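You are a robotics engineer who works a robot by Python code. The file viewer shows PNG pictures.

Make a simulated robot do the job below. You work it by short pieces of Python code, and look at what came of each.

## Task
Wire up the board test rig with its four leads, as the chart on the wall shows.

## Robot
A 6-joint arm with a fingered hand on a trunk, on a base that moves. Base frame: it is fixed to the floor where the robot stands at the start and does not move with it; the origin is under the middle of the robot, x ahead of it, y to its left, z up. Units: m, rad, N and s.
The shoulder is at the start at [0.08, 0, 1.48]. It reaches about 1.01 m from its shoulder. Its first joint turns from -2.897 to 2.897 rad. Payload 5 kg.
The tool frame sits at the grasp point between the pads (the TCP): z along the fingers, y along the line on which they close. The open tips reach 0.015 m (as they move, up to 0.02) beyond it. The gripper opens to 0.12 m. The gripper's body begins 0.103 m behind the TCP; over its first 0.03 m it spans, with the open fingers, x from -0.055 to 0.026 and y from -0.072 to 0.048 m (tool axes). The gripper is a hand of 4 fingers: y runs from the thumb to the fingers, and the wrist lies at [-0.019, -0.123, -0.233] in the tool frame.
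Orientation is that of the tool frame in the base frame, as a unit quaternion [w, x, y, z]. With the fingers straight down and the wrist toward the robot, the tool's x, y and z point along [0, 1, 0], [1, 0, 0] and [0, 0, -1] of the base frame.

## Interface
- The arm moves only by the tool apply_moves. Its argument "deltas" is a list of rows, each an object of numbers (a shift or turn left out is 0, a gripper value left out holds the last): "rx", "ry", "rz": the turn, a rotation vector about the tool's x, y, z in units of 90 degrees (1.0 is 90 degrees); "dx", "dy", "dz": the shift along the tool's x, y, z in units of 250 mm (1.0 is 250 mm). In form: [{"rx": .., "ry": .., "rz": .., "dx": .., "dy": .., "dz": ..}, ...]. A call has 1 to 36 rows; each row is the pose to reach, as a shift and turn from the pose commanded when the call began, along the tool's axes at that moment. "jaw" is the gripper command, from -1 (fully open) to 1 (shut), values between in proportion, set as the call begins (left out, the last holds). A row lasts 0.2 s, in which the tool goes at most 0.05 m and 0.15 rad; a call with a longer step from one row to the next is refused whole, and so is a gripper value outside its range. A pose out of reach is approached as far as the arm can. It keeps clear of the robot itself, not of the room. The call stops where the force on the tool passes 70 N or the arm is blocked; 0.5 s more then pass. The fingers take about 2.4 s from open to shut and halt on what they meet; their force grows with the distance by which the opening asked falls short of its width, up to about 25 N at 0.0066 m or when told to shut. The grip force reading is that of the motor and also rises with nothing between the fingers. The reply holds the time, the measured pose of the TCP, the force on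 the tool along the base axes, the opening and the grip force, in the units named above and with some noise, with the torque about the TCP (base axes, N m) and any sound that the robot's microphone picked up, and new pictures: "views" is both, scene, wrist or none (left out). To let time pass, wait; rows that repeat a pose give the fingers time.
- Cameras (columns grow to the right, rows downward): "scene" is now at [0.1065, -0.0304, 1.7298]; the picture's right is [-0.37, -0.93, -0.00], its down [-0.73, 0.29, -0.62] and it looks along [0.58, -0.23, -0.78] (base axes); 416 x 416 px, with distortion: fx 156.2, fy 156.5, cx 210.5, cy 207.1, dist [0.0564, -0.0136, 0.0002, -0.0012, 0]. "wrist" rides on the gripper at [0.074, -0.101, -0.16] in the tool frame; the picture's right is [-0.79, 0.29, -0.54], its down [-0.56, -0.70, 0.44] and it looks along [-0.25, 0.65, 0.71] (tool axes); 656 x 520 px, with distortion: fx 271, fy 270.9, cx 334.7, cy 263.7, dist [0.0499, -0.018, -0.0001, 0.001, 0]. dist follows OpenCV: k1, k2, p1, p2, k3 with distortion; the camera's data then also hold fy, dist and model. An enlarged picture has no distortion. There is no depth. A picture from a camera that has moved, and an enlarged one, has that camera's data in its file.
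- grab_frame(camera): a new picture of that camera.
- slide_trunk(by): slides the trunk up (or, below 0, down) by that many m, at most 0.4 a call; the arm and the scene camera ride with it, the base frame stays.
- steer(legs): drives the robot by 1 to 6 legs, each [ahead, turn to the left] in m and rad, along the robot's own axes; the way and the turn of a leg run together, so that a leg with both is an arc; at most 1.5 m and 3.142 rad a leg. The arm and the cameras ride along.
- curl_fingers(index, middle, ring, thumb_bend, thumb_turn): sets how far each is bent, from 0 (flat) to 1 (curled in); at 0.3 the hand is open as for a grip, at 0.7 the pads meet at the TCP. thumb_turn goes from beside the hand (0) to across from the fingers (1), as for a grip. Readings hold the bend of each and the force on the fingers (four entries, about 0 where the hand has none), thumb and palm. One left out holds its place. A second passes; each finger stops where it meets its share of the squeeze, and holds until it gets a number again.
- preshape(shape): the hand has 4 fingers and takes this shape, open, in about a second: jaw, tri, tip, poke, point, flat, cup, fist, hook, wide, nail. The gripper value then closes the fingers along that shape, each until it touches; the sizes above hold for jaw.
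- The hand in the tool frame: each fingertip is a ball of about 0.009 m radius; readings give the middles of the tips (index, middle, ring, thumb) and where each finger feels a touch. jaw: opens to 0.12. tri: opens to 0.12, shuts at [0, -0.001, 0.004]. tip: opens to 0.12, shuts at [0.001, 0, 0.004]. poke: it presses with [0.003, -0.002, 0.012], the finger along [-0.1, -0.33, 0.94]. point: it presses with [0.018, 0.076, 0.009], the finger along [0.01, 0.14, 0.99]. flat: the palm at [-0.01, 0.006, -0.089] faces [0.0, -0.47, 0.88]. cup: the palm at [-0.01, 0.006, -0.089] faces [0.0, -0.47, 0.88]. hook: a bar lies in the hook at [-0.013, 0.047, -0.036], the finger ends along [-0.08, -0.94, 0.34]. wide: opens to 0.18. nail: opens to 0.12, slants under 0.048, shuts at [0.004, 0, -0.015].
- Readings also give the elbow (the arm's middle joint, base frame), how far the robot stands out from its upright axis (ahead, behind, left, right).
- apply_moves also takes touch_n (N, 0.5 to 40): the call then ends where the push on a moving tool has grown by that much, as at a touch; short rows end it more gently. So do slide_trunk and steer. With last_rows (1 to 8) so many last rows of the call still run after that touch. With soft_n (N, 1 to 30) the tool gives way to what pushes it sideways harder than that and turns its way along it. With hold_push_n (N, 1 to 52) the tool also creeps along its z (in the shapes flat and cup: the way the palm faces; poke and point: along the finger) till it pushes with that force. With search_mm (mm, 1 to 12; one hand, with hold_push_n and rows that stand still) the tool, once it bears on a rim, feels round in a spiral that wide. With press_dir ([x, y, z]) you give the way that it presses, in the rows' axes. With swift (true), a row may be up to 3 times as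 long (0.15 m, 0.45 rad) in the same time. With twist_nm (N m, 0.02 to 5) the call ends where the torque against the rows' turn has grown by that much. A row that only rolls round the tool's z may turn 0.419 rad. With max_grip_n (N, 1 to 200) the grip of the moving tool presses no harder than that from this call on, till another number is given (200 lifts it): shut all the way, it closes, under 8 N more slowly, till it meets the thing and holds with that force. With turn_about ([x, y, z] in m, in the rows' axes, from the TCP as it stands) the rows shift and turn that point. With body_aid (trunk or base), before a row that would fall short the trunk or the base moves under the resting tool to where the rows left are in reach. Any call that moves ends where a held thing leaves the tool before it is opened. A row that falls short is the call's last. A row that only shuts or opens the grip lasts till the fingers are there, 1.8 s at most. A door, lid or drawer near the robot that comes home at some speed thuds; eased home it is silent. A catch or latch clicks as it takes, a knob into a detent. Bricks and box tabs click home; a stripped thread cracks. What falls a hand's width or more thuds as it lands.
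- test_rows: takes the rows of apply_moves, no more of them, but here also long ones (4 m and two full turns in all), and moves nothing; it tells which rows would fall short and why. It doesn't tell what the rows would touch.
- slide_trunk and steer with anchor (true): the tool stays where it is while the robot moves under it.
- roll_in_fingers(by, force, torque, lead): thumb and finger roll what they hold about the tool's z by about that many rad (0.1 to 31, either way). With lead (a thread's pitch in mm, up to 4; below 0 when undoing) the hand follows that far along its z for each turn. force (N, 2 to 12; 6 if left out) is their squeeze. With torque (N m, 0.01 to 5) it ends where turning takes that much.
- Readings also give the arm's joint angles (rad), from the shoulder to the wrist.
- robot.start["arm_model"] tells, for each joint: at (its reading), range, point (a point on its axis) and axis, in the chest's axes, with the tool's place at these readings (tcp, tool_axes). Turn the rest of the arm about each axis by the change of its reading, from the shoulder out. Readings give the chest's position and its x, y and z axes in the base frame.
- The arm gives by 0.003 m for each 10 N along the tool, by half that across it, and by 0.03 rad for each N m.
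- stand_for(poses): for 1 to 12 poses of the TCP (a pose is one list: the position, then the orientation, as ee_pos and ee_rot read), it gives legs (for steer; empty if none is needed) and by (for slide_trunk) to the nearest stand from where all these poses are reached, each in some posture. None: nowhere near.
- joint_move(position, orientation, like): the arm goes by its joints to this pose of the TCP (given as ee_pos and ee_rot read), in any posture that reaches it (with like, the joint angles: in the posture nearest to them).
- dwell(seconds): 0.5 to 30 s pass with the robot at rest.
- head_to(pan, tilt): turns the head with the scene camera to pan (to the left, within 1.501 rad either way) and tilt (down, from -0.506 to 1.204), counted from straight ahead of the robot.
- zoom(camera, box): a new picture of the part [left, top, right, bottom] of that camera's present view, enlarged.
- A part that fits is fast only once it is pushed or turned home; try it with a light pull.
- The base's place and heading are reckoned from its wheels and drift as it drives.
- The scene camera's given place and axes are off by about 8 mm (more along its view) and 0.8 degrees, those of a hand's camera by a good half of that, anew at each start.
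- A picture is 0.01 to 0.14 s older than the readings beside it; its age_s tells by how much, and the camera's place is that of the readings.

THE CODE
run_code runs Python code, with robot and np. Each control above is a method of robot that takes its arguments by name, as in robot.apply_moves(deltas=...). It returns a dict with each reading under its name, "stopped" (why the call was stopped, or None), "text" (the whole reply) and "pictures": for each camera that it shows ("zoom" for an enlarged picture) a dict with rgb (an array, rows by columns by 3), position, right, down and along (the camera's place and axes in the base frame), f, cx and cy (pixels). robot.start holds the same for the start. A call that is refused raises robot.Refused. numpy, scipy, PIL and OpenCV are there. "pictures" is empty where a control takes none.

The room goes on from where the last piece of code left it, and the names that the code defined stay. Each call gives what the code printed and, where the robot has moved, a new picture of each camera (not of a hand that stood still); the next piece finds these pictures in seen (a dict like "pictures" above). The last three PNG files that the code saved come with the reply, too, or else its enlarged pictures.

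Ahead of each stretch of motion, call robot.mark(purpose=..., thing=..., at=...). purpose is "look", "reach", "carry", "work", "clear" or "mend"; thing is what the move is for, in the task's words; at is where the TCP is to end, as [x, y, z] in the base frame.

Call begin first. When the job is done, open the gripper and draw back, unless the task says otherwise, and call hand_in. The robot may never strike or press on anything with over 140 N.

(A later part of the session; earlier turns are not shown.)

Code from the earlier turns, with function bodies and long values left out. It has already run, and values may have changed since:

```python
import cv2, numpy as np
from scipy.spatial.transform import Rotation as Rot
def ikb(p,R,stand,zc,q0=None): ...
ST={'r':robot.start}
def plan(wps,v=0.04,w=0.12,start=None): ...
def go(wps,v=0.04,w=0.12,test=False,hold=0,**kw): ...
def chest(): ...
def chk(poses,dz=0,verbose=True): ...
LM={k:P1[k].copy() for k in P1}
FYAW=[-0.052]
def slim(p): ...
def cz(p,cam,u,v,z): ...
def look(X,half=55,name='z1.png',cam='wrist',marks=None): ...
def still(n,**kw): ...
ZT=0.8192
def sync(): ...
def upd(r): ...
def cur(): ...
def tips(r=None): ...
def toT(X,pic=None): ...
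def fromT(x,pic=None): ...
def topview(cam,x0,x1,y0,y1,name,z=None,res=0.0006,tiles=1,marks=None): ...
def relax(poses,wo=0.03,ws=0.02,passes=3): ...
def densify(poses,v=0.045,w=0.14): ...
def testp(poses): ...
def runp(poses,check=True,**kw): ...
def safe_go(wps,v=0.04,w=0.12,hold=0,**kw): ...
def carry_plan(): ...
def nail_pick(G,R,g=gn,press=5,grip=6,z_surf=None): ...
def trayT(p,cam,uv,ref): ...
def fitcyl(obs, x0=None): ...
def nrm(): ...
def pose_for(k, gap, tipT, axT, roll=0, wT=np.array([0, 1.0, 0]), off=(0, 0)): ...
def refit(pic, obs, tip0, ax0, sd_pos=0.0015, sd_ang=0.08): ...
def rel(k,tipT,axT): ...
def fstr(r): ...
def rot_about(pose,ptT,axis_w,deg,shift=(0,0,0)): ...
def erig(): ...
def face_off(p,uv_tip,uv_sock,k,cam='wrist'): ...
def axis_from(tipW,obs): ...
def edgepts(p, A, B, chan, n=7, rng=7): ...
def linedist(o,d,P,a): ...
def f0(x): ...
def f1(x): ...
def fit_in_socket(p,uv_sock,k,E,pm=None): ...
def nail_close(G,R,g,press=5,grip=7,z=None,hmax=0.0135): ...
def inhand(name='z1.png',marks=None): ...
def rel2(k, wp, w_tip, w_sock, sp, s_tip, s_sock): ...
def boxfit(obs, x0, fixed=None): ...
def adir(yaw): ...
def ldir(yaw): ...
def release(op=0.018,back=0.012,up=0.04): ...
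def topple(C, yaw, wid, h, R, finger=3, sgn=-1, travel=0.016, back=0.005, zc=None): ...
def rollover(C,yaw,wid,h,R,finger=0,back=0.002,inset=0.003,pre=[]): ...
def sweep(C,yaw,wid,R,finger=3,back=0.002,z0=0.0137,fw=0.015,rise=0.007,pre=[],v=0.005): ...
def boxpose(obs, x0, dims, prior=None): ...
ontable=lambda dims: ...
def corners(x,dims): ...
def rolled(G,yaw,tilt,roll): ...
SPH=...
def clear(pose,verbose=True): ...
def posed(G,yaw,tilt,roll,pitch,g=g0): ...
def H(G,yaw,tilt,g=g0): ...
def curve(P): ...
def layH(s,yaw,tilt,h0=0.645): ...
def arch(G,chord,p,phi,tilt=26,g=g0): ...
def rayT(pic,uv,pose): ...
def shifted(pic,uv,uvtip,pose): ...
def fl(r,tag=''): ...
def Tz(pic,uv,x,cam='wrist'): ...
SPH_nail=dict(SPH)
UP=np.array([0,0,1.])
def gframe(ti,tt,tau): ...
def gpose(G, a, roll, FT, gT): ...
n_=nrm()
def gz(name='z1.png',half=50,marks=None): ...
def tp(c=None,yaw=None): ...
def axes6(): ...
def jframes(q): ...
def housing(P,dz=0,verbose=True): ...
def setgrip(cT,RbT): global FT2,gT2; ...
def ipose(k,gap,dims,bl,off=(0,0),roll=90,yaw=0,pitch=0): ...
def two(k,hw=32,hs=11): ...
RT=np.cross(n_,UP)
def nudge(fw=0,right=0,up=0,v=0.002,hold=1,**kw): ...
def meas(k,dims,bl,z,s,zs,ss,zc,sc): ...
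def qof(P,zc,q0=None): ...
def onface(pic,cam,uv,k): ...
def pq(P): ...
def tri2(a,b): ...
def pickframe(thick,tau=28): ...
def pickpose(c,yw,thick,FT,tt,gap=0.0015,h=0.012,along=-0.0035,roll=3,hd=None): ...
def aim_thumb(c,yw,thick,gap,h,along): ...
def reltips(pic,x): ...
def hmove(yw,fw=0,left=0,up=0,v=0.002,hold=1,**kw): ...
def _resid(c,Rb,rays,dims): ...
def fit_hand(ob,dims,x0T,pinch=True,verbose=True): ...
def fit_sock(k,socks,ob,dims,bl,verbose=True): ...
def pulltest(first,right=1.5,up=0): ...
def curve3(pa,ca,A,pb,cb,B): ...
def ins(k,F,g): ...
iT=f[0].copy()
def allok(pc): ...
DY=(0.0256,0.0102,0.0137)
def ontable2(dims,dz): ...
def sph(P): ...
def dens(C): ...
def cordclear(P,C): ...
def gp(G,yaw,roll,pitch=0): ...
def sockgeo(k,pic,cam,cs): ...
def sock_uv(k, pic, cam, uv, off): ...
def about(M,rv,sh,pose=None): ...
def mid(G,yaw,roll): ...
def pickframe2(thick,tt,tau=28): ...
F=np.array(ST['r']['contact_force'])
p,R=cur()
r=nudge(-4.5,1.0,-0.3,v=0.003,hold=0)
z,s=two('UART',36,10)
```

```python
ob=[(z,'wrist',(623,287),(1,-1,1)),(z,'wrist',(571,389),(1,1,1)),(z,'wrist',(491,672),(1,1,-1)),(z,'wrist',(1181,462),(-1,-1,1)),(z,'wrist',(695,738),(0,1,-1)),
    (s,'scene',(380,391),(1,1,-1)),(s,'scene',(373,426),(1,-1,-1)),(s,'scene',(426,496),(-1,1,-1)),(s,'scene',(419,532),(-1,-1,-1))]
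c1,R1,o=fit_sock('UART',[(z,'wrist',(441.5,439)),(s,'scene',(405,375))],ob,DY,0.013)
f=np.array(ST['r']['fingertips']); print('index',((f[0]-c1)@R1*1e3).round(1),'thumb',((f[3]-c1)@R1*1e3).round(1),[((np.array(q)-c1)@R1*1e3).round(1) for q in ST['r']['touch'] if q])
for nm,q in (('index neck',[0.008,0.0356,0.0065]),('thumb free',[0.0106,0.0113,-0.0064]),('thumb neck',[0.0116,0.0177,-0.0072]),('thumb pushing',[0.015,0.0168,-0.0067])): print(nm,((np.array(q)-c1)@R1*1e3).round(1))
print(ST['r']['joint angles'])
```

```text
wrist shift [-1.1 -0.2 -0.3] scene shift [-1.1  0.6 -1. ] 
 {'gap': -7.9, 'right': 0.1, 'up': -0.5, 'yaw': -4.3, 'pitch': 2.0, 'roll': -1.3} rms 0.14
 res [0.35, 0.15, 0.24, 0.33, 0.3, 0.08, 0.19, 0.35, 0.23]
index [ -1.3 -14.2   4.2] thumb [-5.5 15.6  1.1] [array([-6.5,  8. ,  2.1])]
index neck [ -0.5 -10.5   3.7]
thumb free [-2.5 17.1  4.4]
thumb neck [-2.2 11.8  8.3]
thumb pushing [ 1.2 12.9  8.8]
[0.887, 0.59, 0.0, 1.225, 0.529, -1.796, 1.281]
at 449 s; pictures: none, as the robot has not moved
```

```python
p,R=cur()
pc=plan([(p-n_*0.005+UP*0.0018-RT*0.0005,R),(p-n_*0.0165+UP*0.0008-RT*0.003,R)],v=0.005)
chk(pc+[(pc[-1][0]+n_*0.02,R)])
r=runp(pc+[pc[-1]],max_grip_n=30); fl(r,'back'); print(r['contact_force'],r.get('touch'))
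fl(robot.curl_fingers(index=0.63,thumb_bend=0.845),'neck'); F=np.array(ST['r']['contact_force']); print('F fw %.1f right %.1f up %.1f'%(F@n_,F@RT,F[2]),ST['r'].get('touch'))
z,s=two('UART',40,10)
```

```text
n 6 worst 0.0 min [ 0.88  0.55  1.23  0.53 -1.83  1.28] max [ 0.9   0.59  1.29  0.54 -1.79  1.29] end [ 0.88  0.59  1.23  0.53 -1.79  1.29]
back fingers [0.48, 0.93, 0.95, 0.78, 1.0] 0.0155 [[7.2, 41.4, 4.7], [-12.3, -4.1, -56.1], [-33.0, -8.3, -65.5], [4.3, 14.0, -8.0]] [0.0, 0.1, 0.0, 0.0, 0.0, 0.0] 0.0
[1.9, -0.8, -0.5] None
neck fingers [0.53, 0.93, 0.95, 0.79, 0.99] 0.0064 [[9.2, 31.9, 7.0], [-12.3, -4.1, -56.1], [-33.0, -8.3, -65.5], [11.7, 17.3, -6.5]] [6.5, 0.0, 0.1, 0.0, 8.5, 0.0] 7.6
F fw -4.7 right 0.9 up 0.2 [[0.0126, 0.0278, 0.0055], None, None, [0.0162, 0.0178, 0.0035]]
at 452 s; pictures: scene, wrist, z1.png, z2.png
```

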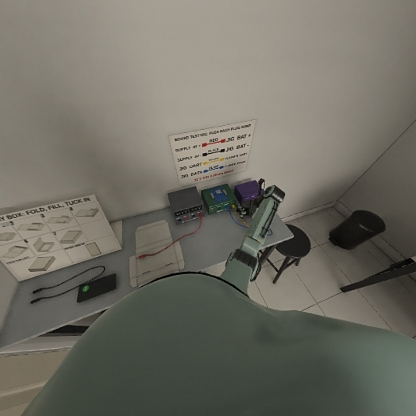

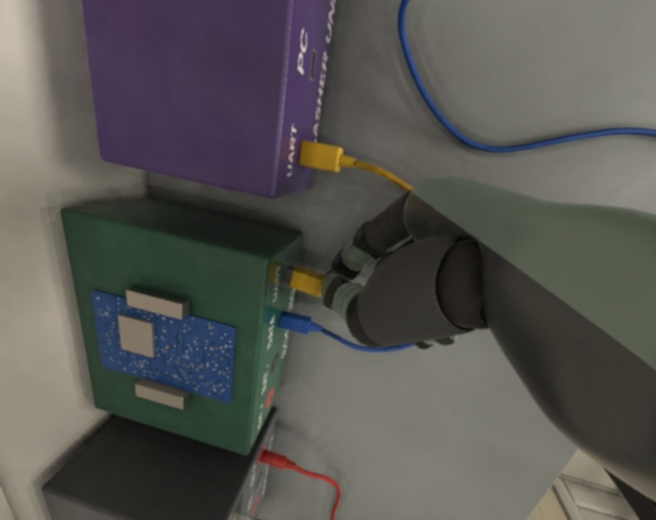

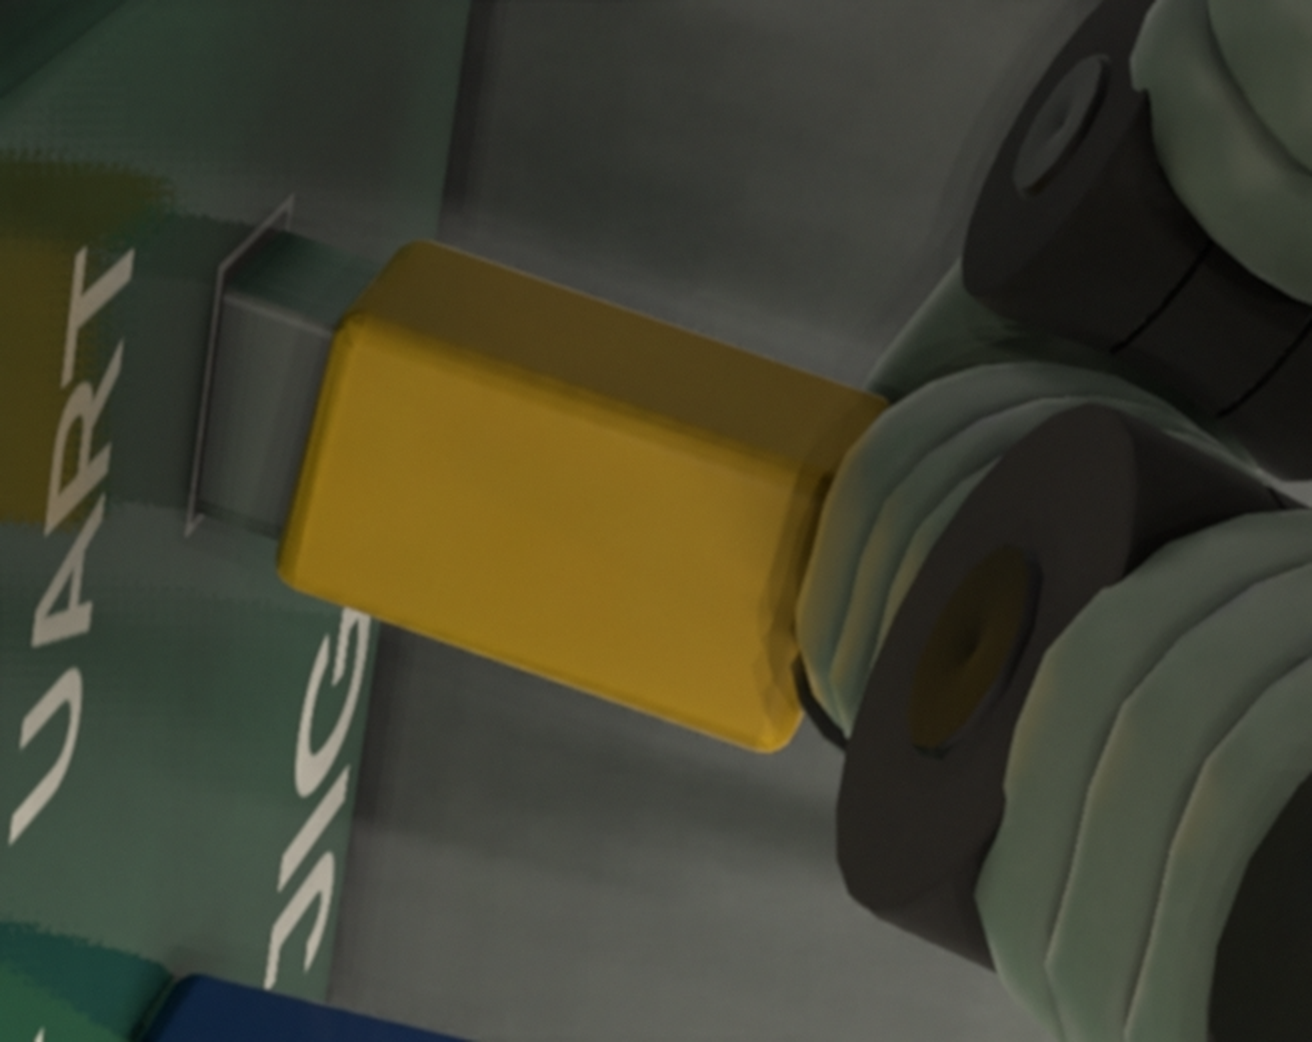

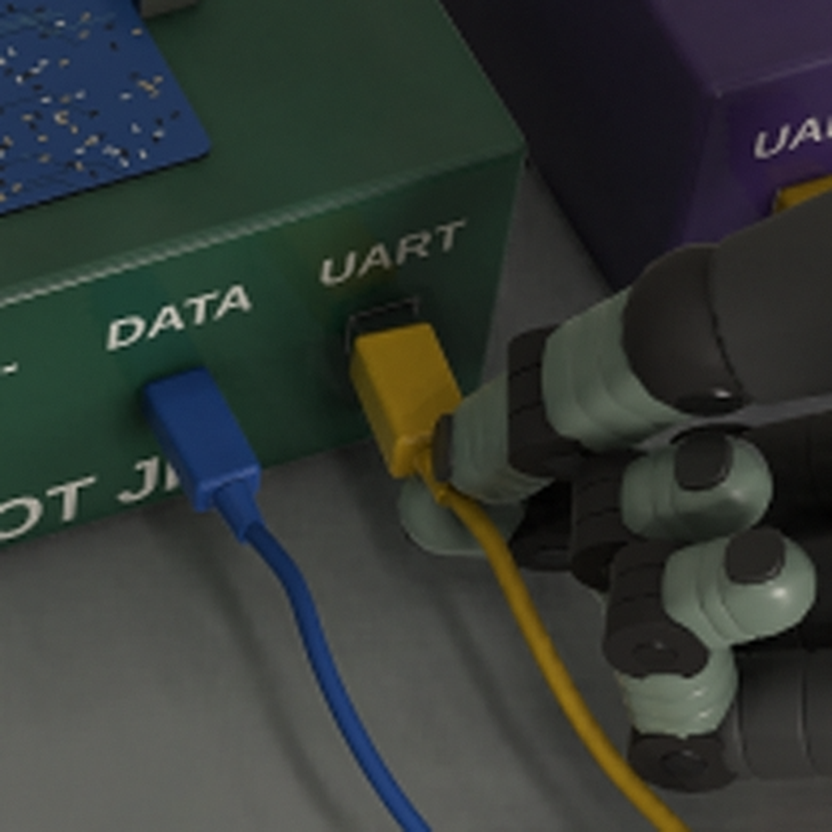

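```python
p,R=cur()
robot.mark(purpose='work',thing='push yellow plug home in JIG UART',at=[float(v) for v in p+n_*0.007])
r=go([(p+n_*0.004+RT*0.001,R),(p+n_*0.0135+RT*0.0012,R)],v=0.0025,hold=1,touch_n=16)
F=np.array(r['contact_force']); print(r['stopped'],'F fw %.1f right %.1f up %.1f'%(F@n_,F@RT,F[2]),r['finger forces'],r['touch'],r.get('sound'),(cur()[0]-p)*1e3,r['fingertips'])
z=look(LM['UART']-n_*0.015,40,'z1.png','wrist'); s=look(LM['UART']-n_*0.015,10,'z2.png','scene')
```

```text
None F fw -17.8 right 1.2 up 3.5 [5.8, 0.0, 0.1, 0.0, 16.9, 0.0] [[0.0147, 0.0299, 0.0043], None, None, [0.0151, 0.0195, 0.0012]] None [ 8.1959 -3.7695 -0.7161] [[0.0095, 0.033, 0.0065], [-0.0123, -0.0041, -0.0561], [-0.033, -0.0083, -0.0655], [0.0128, 0.0158, -0.0067]]
at 454 s; pictures: scene, wrist, z1.png, z2.png
```

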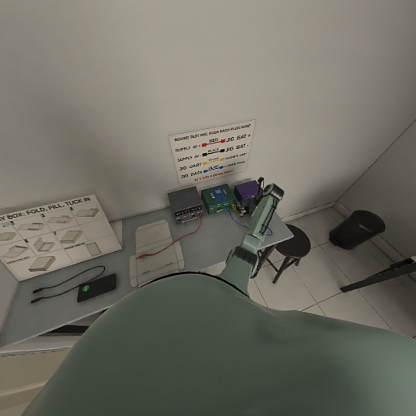

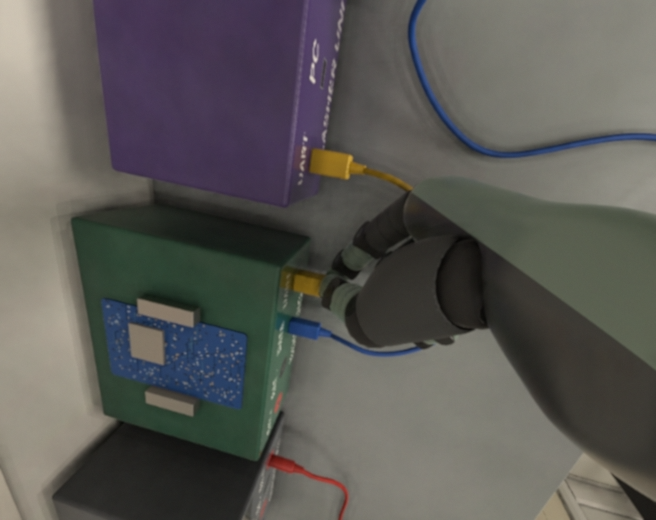

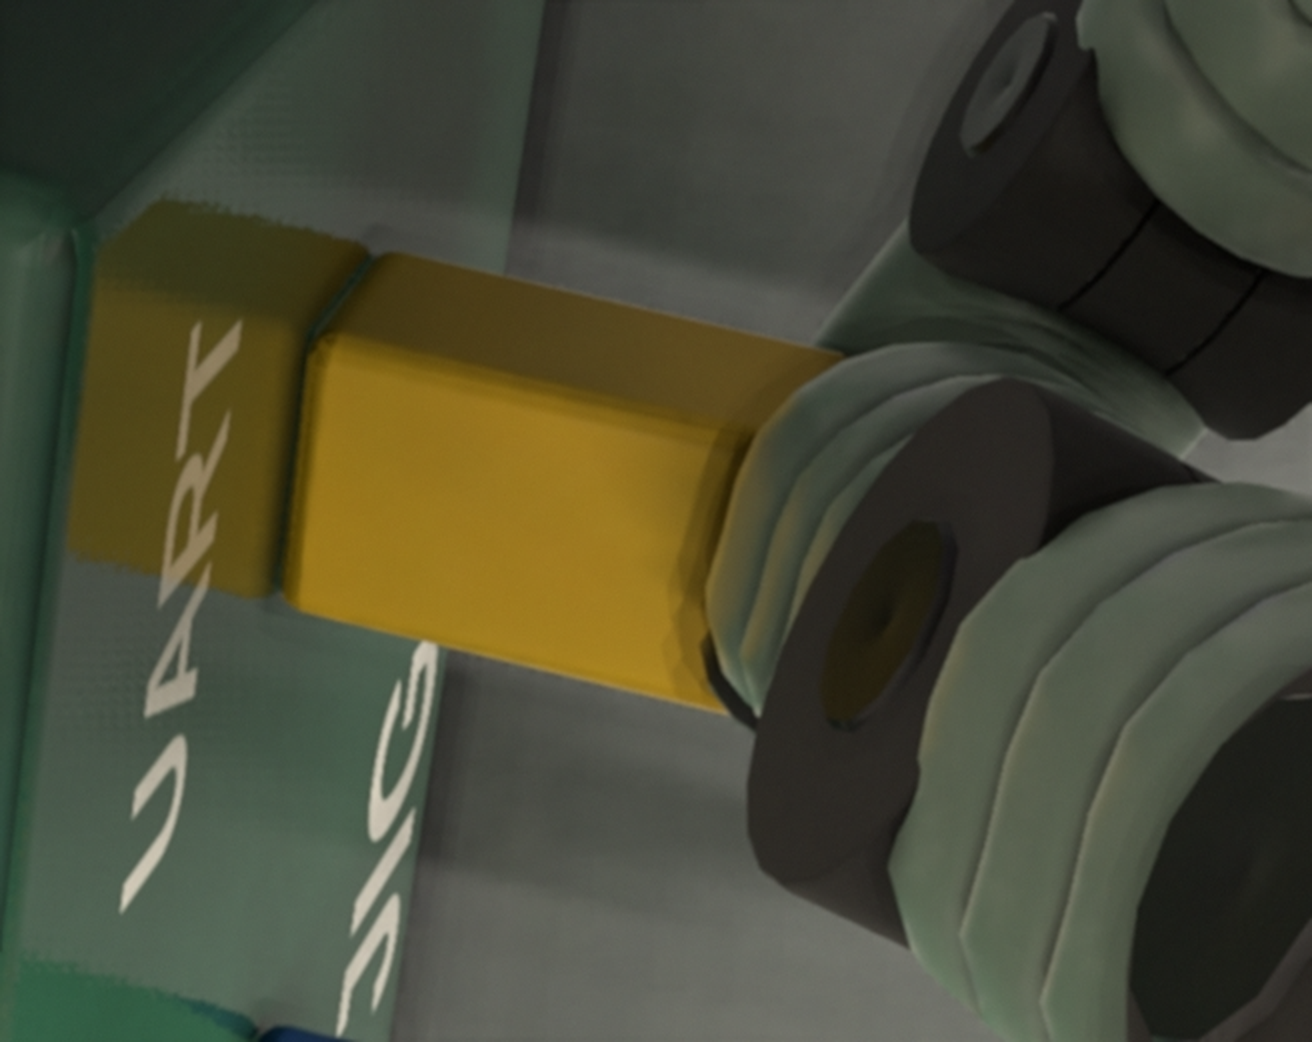

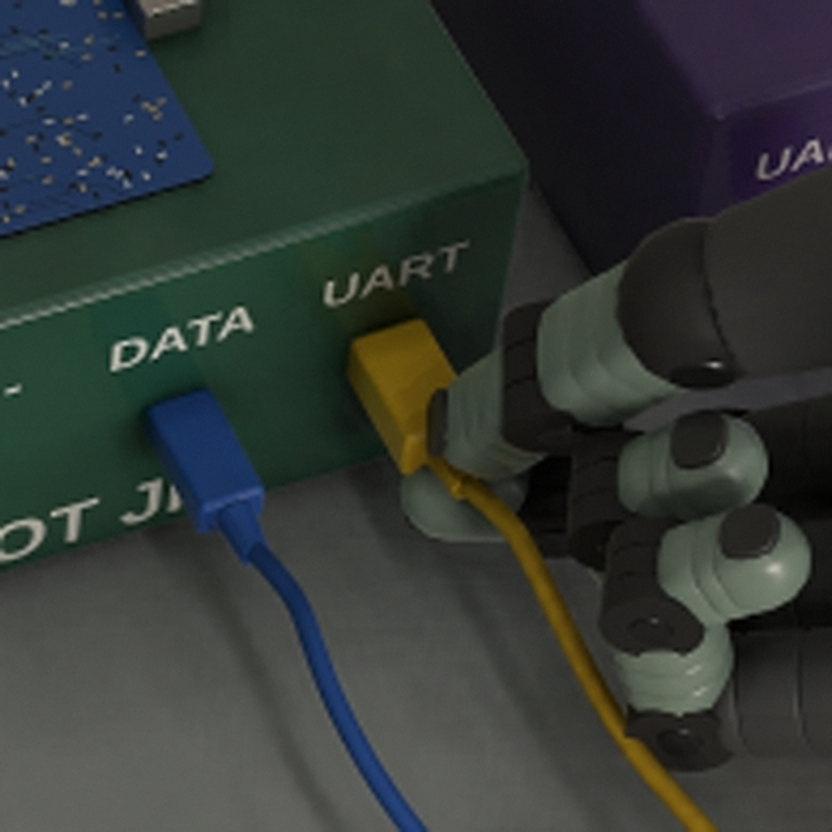

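```python
r=nudge(-9.5,0.5,0,v=0.004,hold=1); print(r.get('touch'))
F=np.array(r['contact_force'])@n_
if F<2.0: r=nudge(-2.5,0,0,v=0.003,hold=1); print(r.get('touch'))
z=look(LM['UART']-n_*0.015,40,'z1.png','wrist'); s=look(LM['UART']-n_*0.03,14,'z2.png','scene')
```

```text
None F fw -4.6 right -0.0 up 0.3 moved [-3.7 -2.2  1.2] [3.5, 0.0, 0.0, 0.1, 7.6, 0.0] [[10.2, 32.4, 6.6], [16.0, 15.9, -6.9]] None
[[0.014, 0.0285, 0.0045], None, None, [0.0189, 0.0192, 0.0002]]
None F fw 0.1 right -0.4 up 0.5 moved [-0.9  0.3 -1.7] [2.8, 0.1, 0.1, 0.0, 2.5, 0.1] [[9.4, 30.7, 7.1], [16.1, 14.5, -6.9]] None
[[0.0122, 0.0252, 0.0043], None, None, [0.0205, 0.019, 0.0006]]
at 456 s; pictures: scene, wrist, z1.png, z2.png
```

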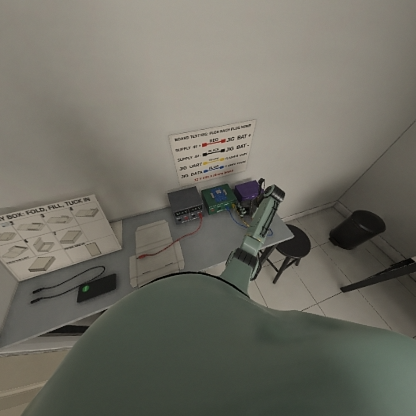

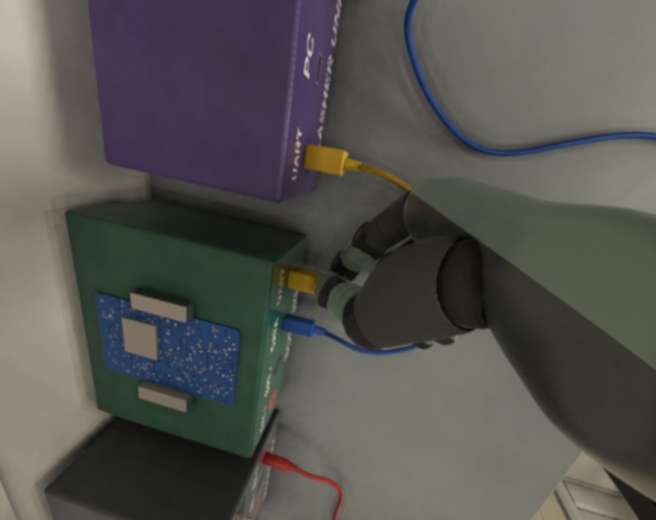

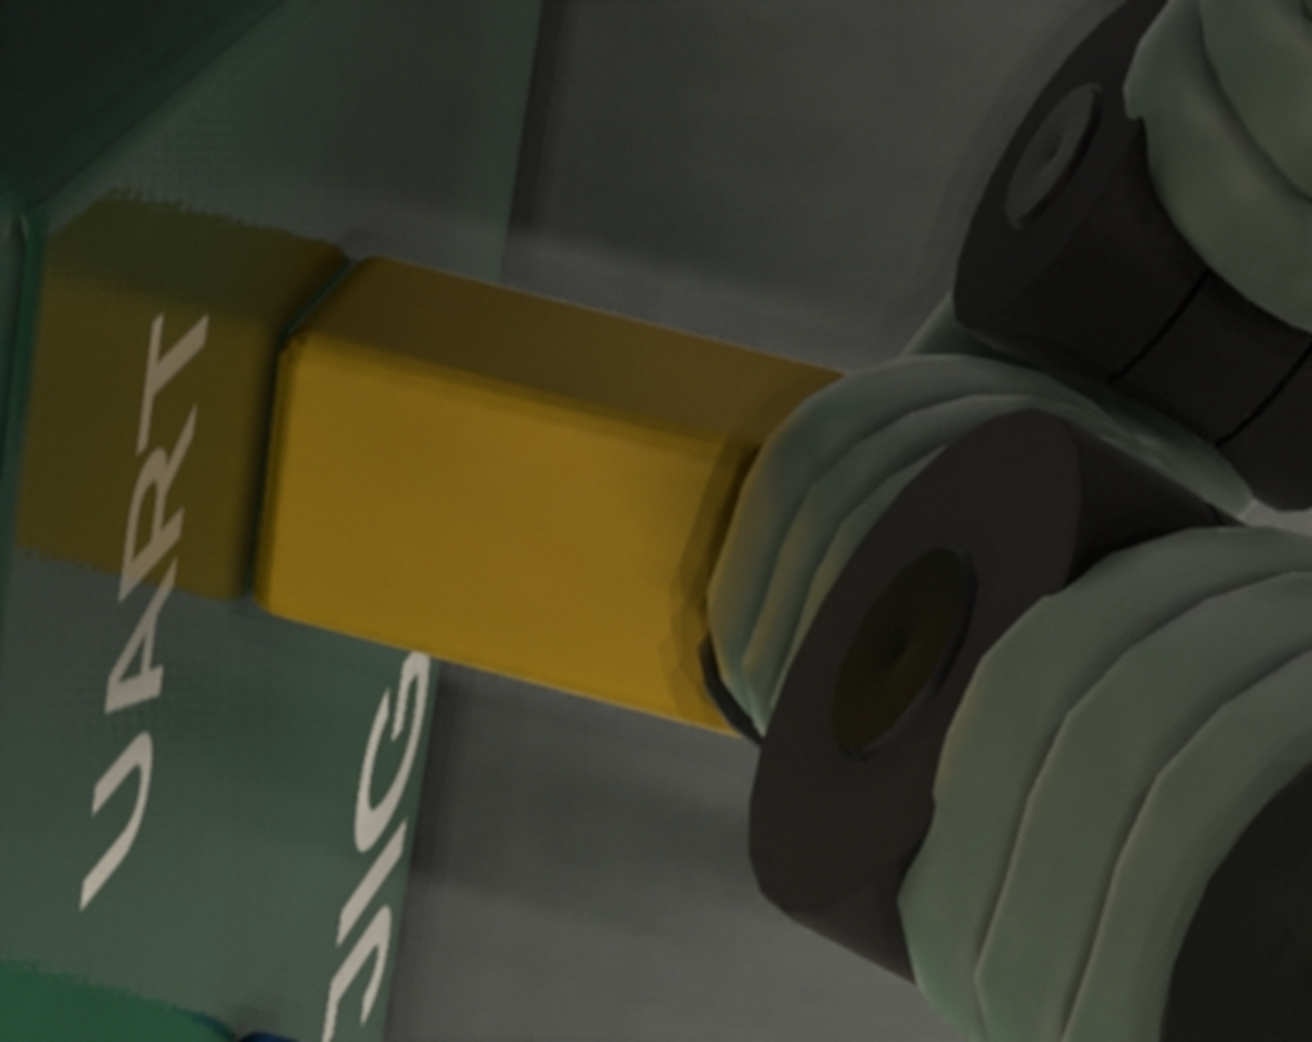

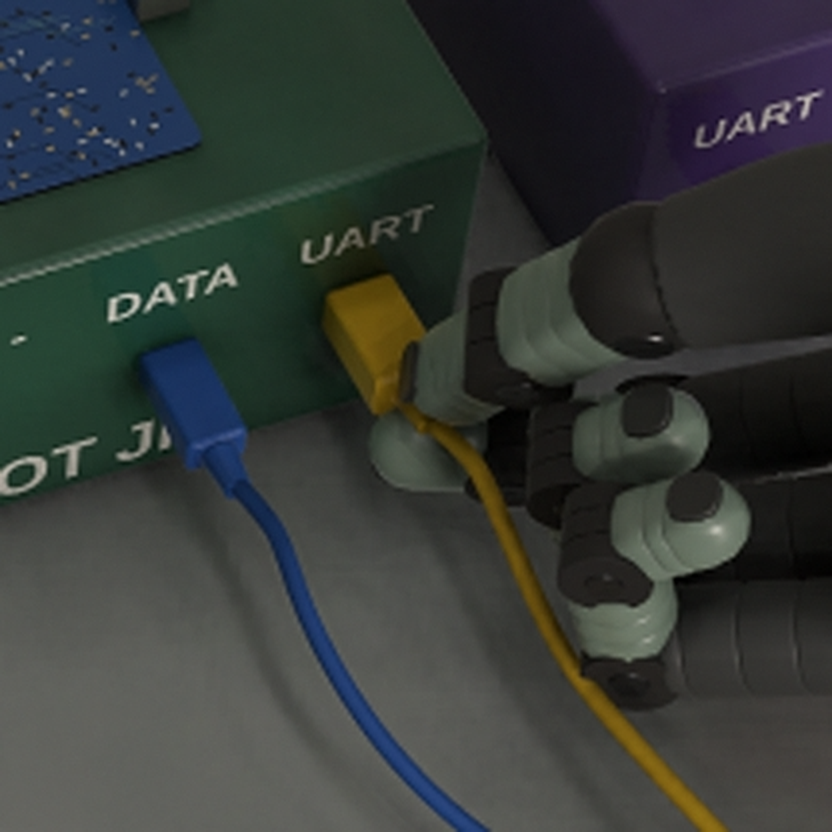

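```python
r=nudge(-4.0,0,0,v=0.003,hold=1); print(r.get('touch'))
z=look(LM['UART']-n_*0.015,40,'z1.png','wrist')
f=topview('scene',0.52,0.90,-0.45,0.32,'z2.png',res=0.0007,tiles=2)
```

```text
None F fw 4.8 right 0.4 up -0.2 moved [-3.6 -2.3 -2.6] [1.6, 0.0, 0.0, 0.0, 0.1, 0.0] [[9.8, 29.0, 6.6], [16.0, 16.7, -9.5]] None
[[0.012, 0.0241, 0.003], None, None, None]
at 457 s; pictures: scene, wrist, z1.png, z2.png
```

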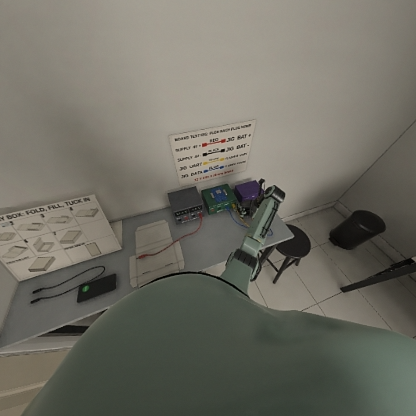

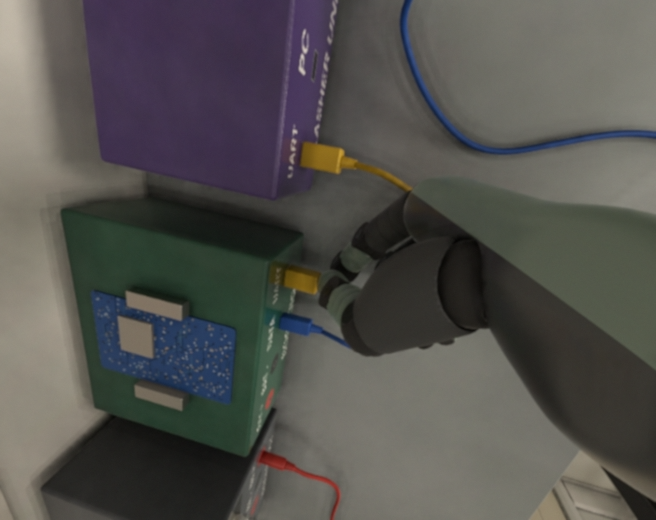

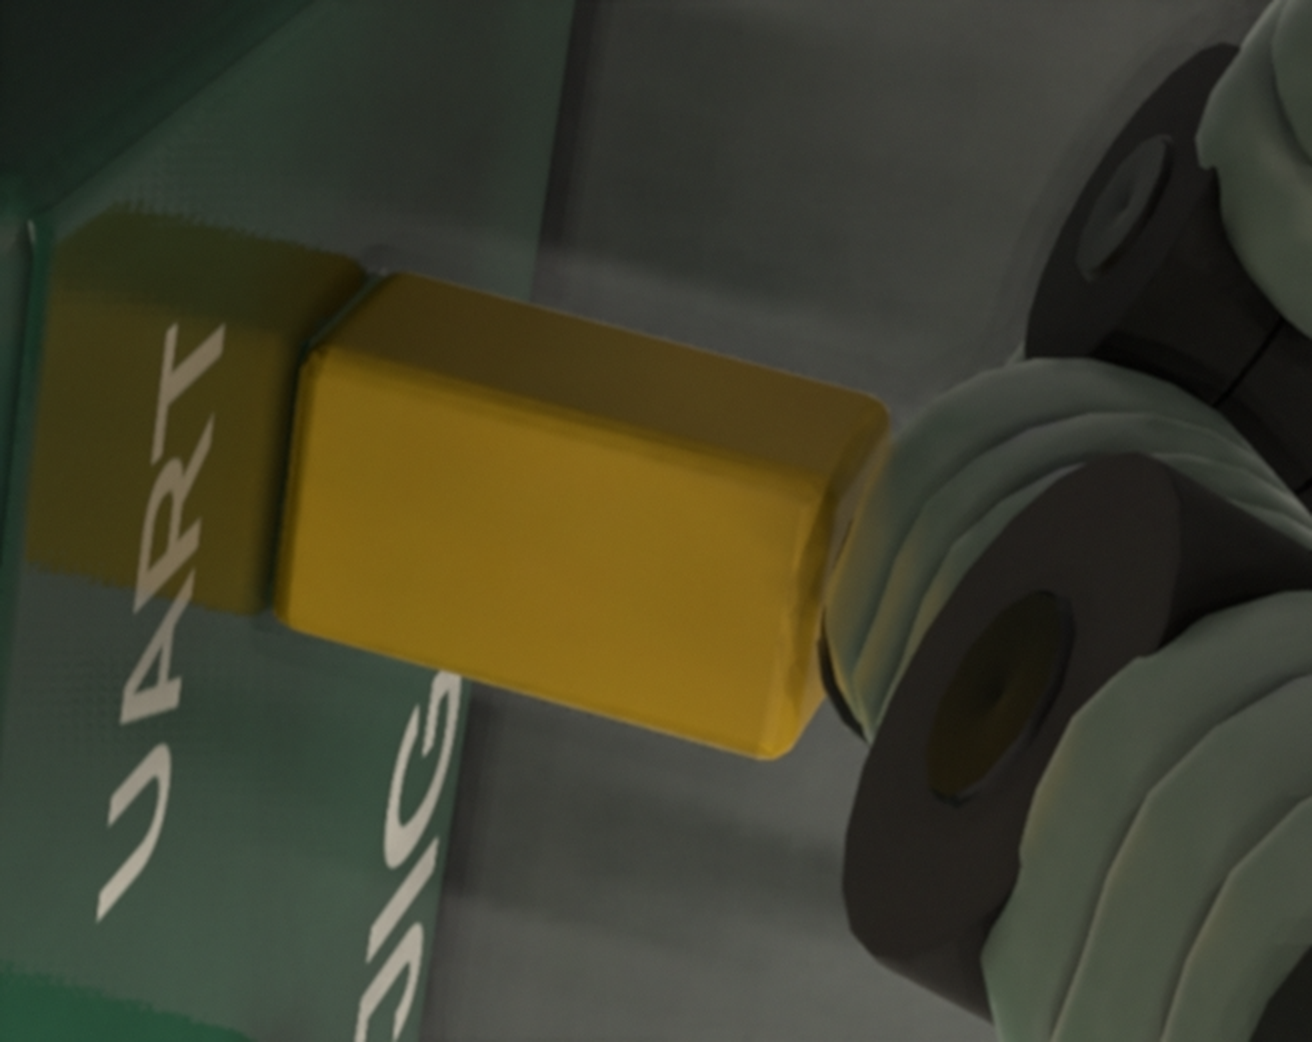

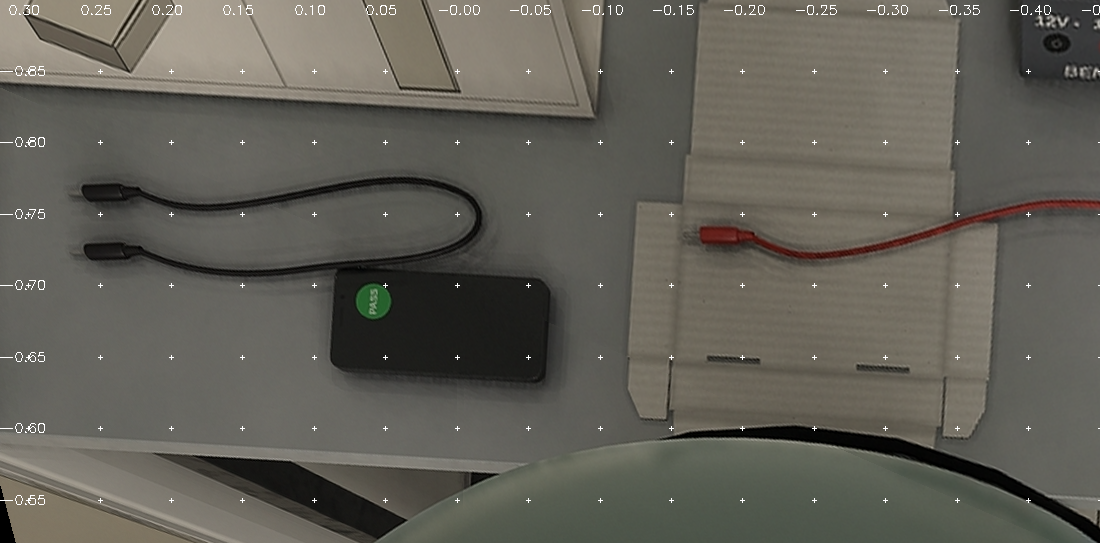

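```python
SPH_curl=dict(SPH)
SPH.update(SPH_nail)
yn=np.degrees(FYAW[0])
for tilt in (27,-27):
    P=H(LM['B-']-n_*0.0312,yn,tilt); print(tilt,P[1][:,2].round(2))
P=H(LM['B-']-n_*0.0312,yn,-27)
if P[1][0,2]<0: P=H(LM['B-']-n_*0.0312,yn,27); TS=27
else: TS=-27
print(TS)
for k,(c,rr) in SPH.items():
    e=P[0]+P[1]@np.array(c)-LM['B-']; print('%6s back %4.0f right %4.0f up %4.0f r %.0f  bottom %4.0f'%(k,-e@n_*1e3,e@RT*1e3,e[2]*1e3,rr*1e3,(e[2]-rr)*1e3))
st_,zc_=chest()
for k in ('B-','B+','4-'):
    P=H(LM[k]-n_*0.0312,yn,TS); print(k,ikb(*P,st_,zc_)); clear(P); print()
for nm,G in (('red',[0.735,-0.20,0.828]),('bkA',[0.765,0.232,0.825]),('bkB',[0.724,0.232,0.825])):
    P=H(G,90,TS); print(nm,ikb(*P,st_,zc_))
sph(H([0.765,0.232,0.825],90,TS))
```

```text
27 [ 0.45 -0.03 -0.89]
-27 [-0.45  0.03 -0.89]
27
  iTip back   30 right   13 up   -0 r 9  bottom   -9
  iDIP back   33 right   32 up    5 r 12  bottom   -6
  iPIP back   40 right   49 up   23 r 12  bottom   11
  iMCP back   56 right   38 up   66 r 15  bottom   51
  tTip back   33 right  -12 up    0 r 9  bottom   -9
   tIP back   37 right  -36 up    3 r 12  bottom   -9
  tMCP back   51 right  -54 up   31 r 15  bottom   16
  mPIP back   57 right   32 up   14 r 12  bottom    2
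  rPIP back   81 right   26 up    8 r 12  bottom   -4
  mDIP back   58 right    5 up   17 r 11  bottom    6
  rDIP back   83 right    2 up   15 r 11  bottom    4
  rMCP back  109 right   37 up   44 r 15  bottom   29
 tBase back   73 right  -48 up   73 r 22  bottom   51
   cam back   34 right  -99 up  161 r 25  bottom  136
  cuff back  116 right  -68 up  125 r 42  bottom   83
 wrist back  150 right -121 up  183 r 55  bottom  128
B- (array([ 0.3745,  0.1212,  0.    ,  1.8197, -0.4761, -1.3181,  1.3567]), np.float64(3.051476007263606e-11))
table iTip 28  box iTip 21 
B+ (array([ 0.2765,  0.0925,  0.    ,  1.8555, -0.5296, -1.3684,  1.4353]), np.float64(7.728669323502518e-11))
table iTip 28  box iTip 21 
4- (array([-0.0156,  0.0635,  0.    ,  1.891 , -0.6662, -1.527 ,  1.657 ]), np.float64(2.0595998697640023e-13))
table iTip 28  box iTip 21 
red (array([-0.1659, -0.1408,  0.    ,  2.0223,  0.3111, -1.1642,  0.2752]), np.float64(2.311060606152297e-15))
bkA (array([-0.9776,  0.5426,  0.    ,  1.0954, -0.3484, -0.9302,  1.209 ]), np.float64(1.0859032270340293e-08))
bkB (array([-1.0367,  0.4729,  0.    ,  1.2124, -0.3803, -0.9953,  1.2555]), np.float64(1.6394343680101426e-08))
  iTip [0.778 0.233] bottom h -4
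  iDIP [0.797 0.23 ] bottom h -0
  iPIP [0.814 0.224] bottom h 17
  iMCP [0.803 0.208] bottom h 56
  tTip [0.753 0.231] bottom h -3
   tIP [0.729 0.226] bottom h -3
  tMCP [0.711 0.212] bottom h 22
  mPIP [0.797 0.206] bottom h 8
  rPIP [0.791 0.182] bottom h 1
  mDIP [0.77  0.205] bottom h 12
  rDIP [0.767 0.181] bottom h 10
  rMCP [0.802 0.155] bottom h 35
 tBase [0.717 0.19 ] bottom h 57
   cam [0.666 0.229] bottom h 141
  cuff [0.697 0.147] bottom h 88
 wrist [0.644 0.113] bottom h 134
at 457 s; pictures: none, as the robot has not moved
```

```python
SPH.update(SPH_curl)
p,R=cur()
robot.mark(purpose='clear',thing='yellow plug in JIG UART',at=[float(v) for v in p-n_*0.05+RT*0.02+UP*0.07])
fl(robot.curl_fingers(index=0.475,thumb_bend=0.80),'open'); print(ST['r']['contact_force'],ST['r'].get('touch'))
if ST['r']['bend'][0]>0.50: fl(robot.curl_fingers(index=0.473),'open'); print(ST['r']['contact_force'],ST['r'].get('touch'))
T=tips()
for i in (0,3): e=T[i]-LM['UART']; print(i,'back %.1f right %.1f up %.1f'%(-e@n_*1e3,e@RT*1e3,e[2]*1e3))
z=look(LM['UART']-n_*0.03,70,'z1.png','wrist'); s=look(LM['UART']-n_*0.05,18,'z2.png','scene')
sk=look([0.745,0.23,0.825],12,'z3.png','scene')
```

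```text
open fingers [0.47, 0.93, 0.95, 0.8, 0.98] 0.0192 [[8.1, 44.3, 4.6], [-12.3, -4.1, -56.1], [-33.0, -8.3, -65.5], [12.2, 11.9, -5.2]] [0.0, 0.0, 0.1, 0.0, 0.0, 0.0] 0.1
[0.8, -1.2, 0.3] None
0 back 38.3 right 7.4 up -19.5
3 back 37.9 right 1.9 up 14.1
at 458 s; pictures: scene, wrist, z1.png, z2.png, z3.png
```

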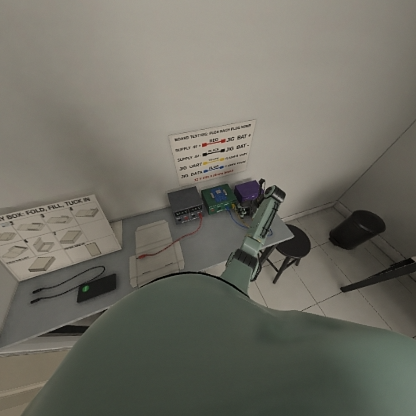

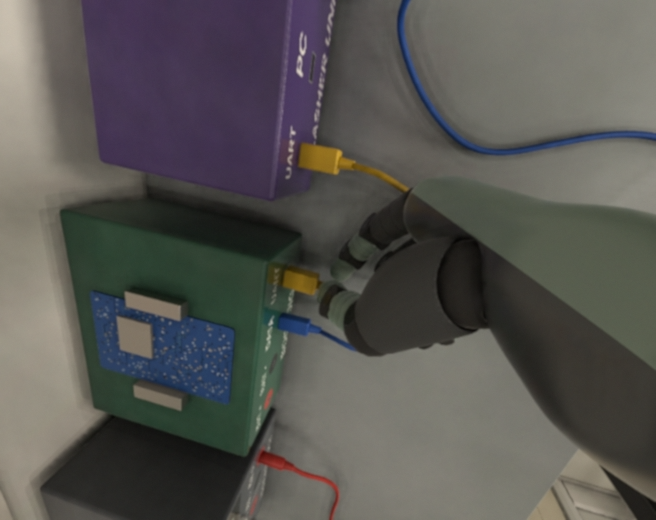

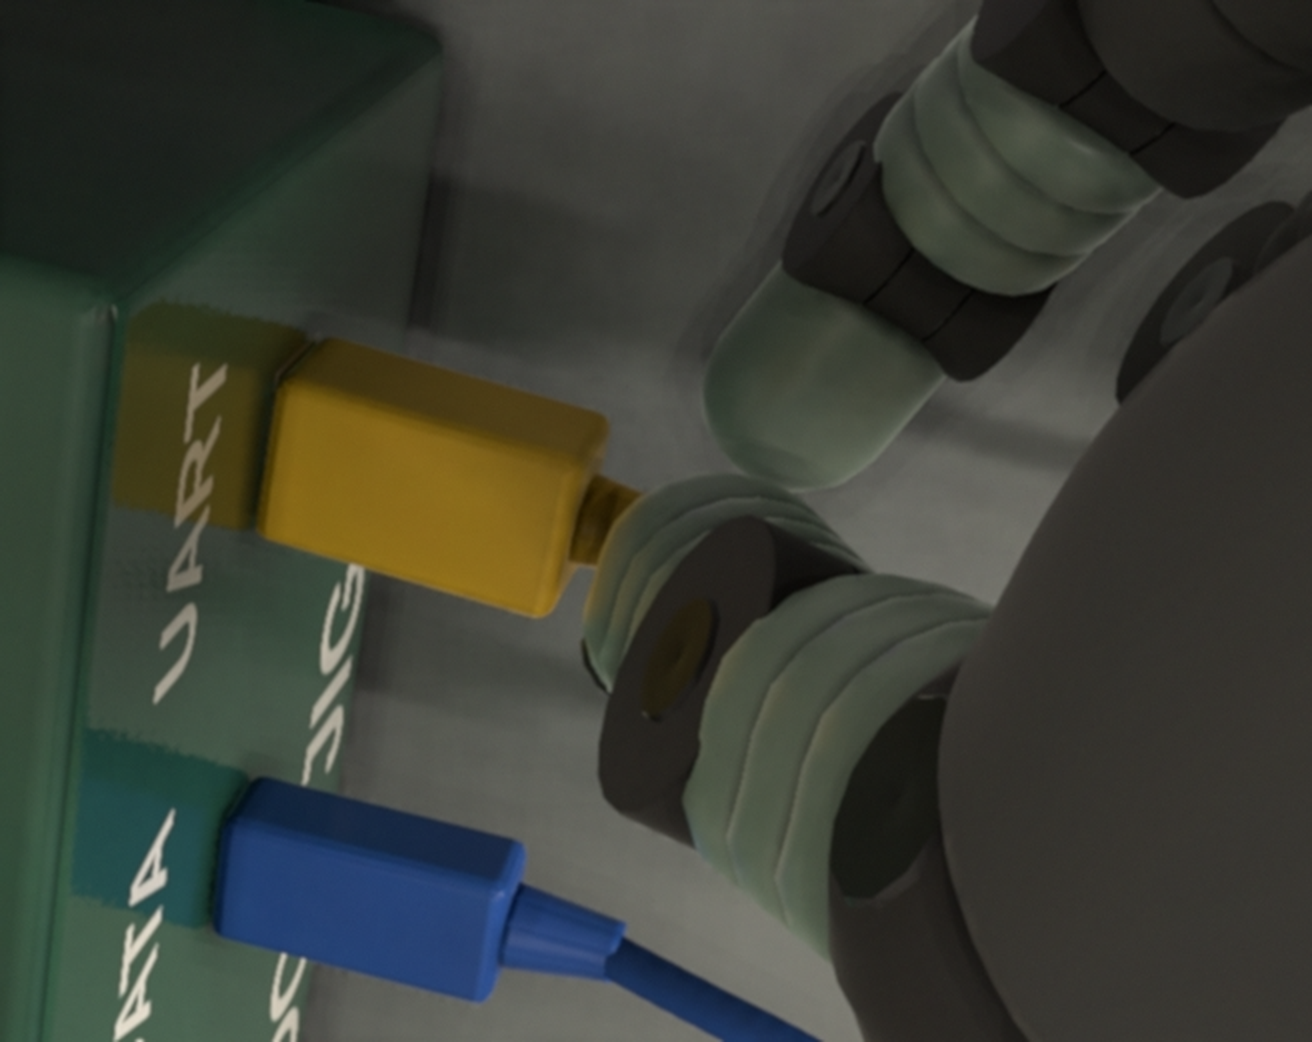

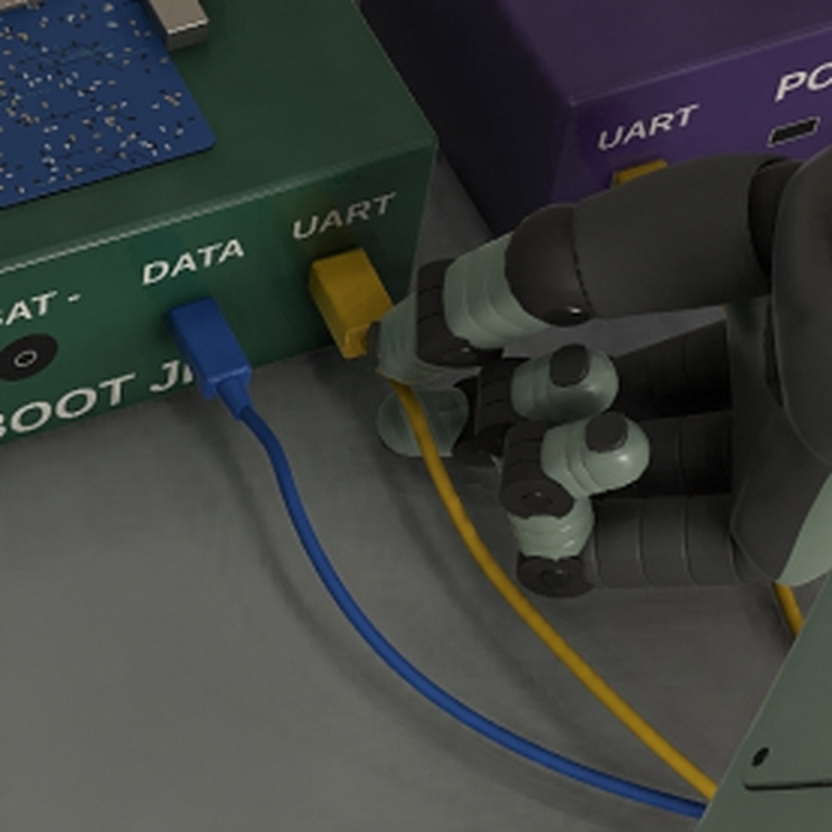

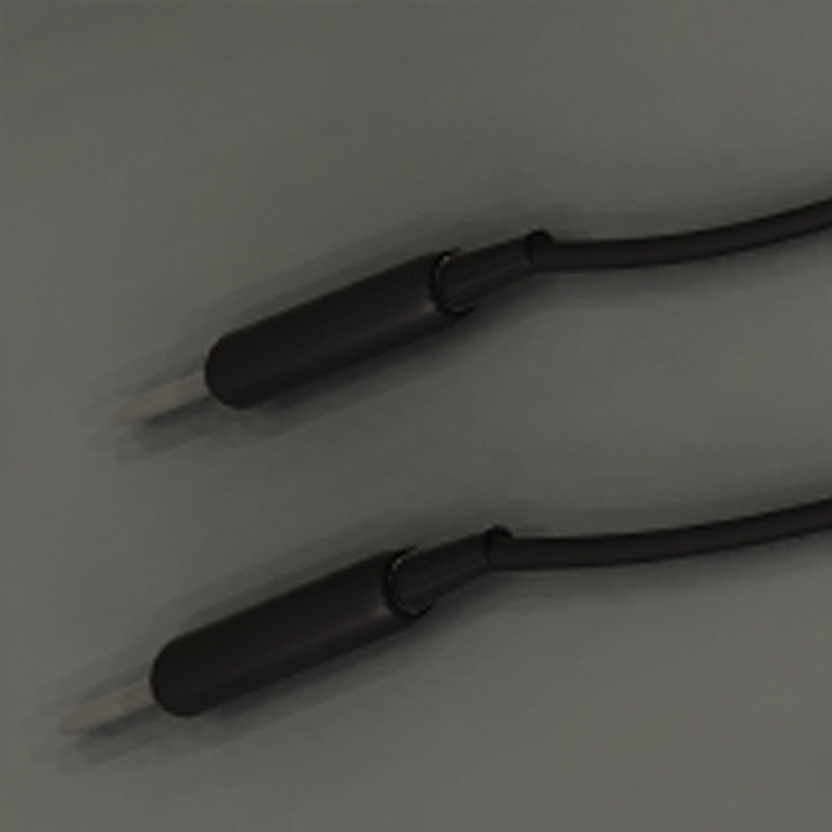

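```python
zc_=ZT+0.0055
TA,FA,aA,yA=[None]*4
def ppose(pic,cam,tip,front,rear,z):
    T,F,B=[cz(pic,cam,*x,z) for x in (tip,front,rear)]
    a=T-B;a/=np.linalg.norm(a);yw=np.degrees(np.arctan2(a[1],a[0]))
    print('tip',T.round(4),'front',F.round(4),'rear',B.round(4),'yaw %.1f'%yw,'len',np.linalg.norm(T-F).round(4),np.linalg.norm(F-B).round(4)); return T,F,B,a,yw
Bk1=ppose(sk,'scene',(60,726),(180,682),(412,582),zc_)
Bk2=ppose(sk,'scene',(120,414),(234,373),(455,283),zc_)
f=np.array(ST['r']['fingertips']); SPH['iTip']=(tuple(f[0]),0.009); SPH['tTip']=(tuple(f[3]),0.009)
p,R=cur()
ex=[(p+RT*0.006-n_*0.001,R),(p+RT*0.015-n_*0.003+UP*0.001,R),(p+RT*0.022-n_*0.006+UP*0.007,R),(p+RT*0.024-n_*0.011+UP*0.022,R)]
Q1=H([0.725,-0.70,0.955],-2,22)
print(Rot.from_matrix(R.T@Q1[1]).magnitude())
pc=ex+plan([(p+RT*0.02-n_*0.022+UP*0.05,Rot.from_rotvec(Rot.from_matrix(Q1[1]@R.T).as_rotvec()*0.25).as_matrix()@R),Q1],v=0.035,w=0.13,start=ex[-1])
for P in pc: clear(P); print((P[0]+P[1]@iT).round(3))
chk(pc); allok(pc)
Gk=Bk1[2]-Bk1[3]*0.0042
Hh=H([Gk[0],Gk[1]-0.006,ZT+0.055],80,27)
pc2=plan([H([0.725,-0.45,0.975],20,25),H([0.725,-0.05,0.945],58,26),H([Gk[0],Gk[1]-0.05,ZT+0.085],76,27),Hh],v=0.045,w=0.13,start=Q1)
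chk(pc+pc2)
```

```text
tip [0.7204 0.2665 0.8247] front [0.72   0.2529 0.8247] rear [0.7215 0.2266 0.8247] yaw 91.6 len 0.0136 0.0263
tip [0.7615 0.2676 0.8247] front [0.7612 0.2543 0.8247] rear [0.7623 0.2283 0.8247] yaw 91.1 len 0.0134 0.026
1.1022124914876335
table iTip 9  box tTip 30 [ 0.781 -0.758  0.836]
table iTip 10  box tTip 32 [ 0.778 -0.767  0.837]
table iTip 16  box tTip 35 [ 0.775 -0.774  0.843]
table iTip 31  box tTip 40 [ 0.769 -0.775  0.858]
table iTip 41  box iTip 43 [ 0.767 -0.777  0.868]
table iTip 58  box iTip 49 [ 0.761 -0.78   0.885]
table iTip 69  box iTip 54 [ 0.757 -0.781  0.896]
table iTip 76  box iTip 59 [ 0.752 -0.78   0.903]
table iTip 83  box iTip 65 [ 0.748 -0.778  0.911]
table iTip 90  box iTip 71 [ 0.745 -0.774  0.918]
table iTip 97  box iTip 77 [ 0.741 -0.767  0.925]
table iTip 103  box iTip 83 [ 0.738 -0.759  0.931]
table iTip 108  box iTip 87 [ 0.736 -0.752  0.936]
table iTip 110  box iTip 89 [ 0.735 -0.748  0.938]
n 14 worst 0.0 min [ 0.54  0.17  1.24 -0.37 -1.92  1.01] max [ 0.94  0.6   2.11  0.54 -1.62  1.27] end [ 0.54  0.17  2.11 -0.37 -1.62  1.01]
every row is in reach
n 37 worst 0.0 min [-1.08 -0.08  1.24 -0.57 -1.92  1.01] max [ 0.94  0.6   2.45  0.54 -1.22  1.4 ] end [-1.08  0.47  1.36 -0.49 -1.22  1.4 ]
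at 458 s; pictures: scene, wrist
```

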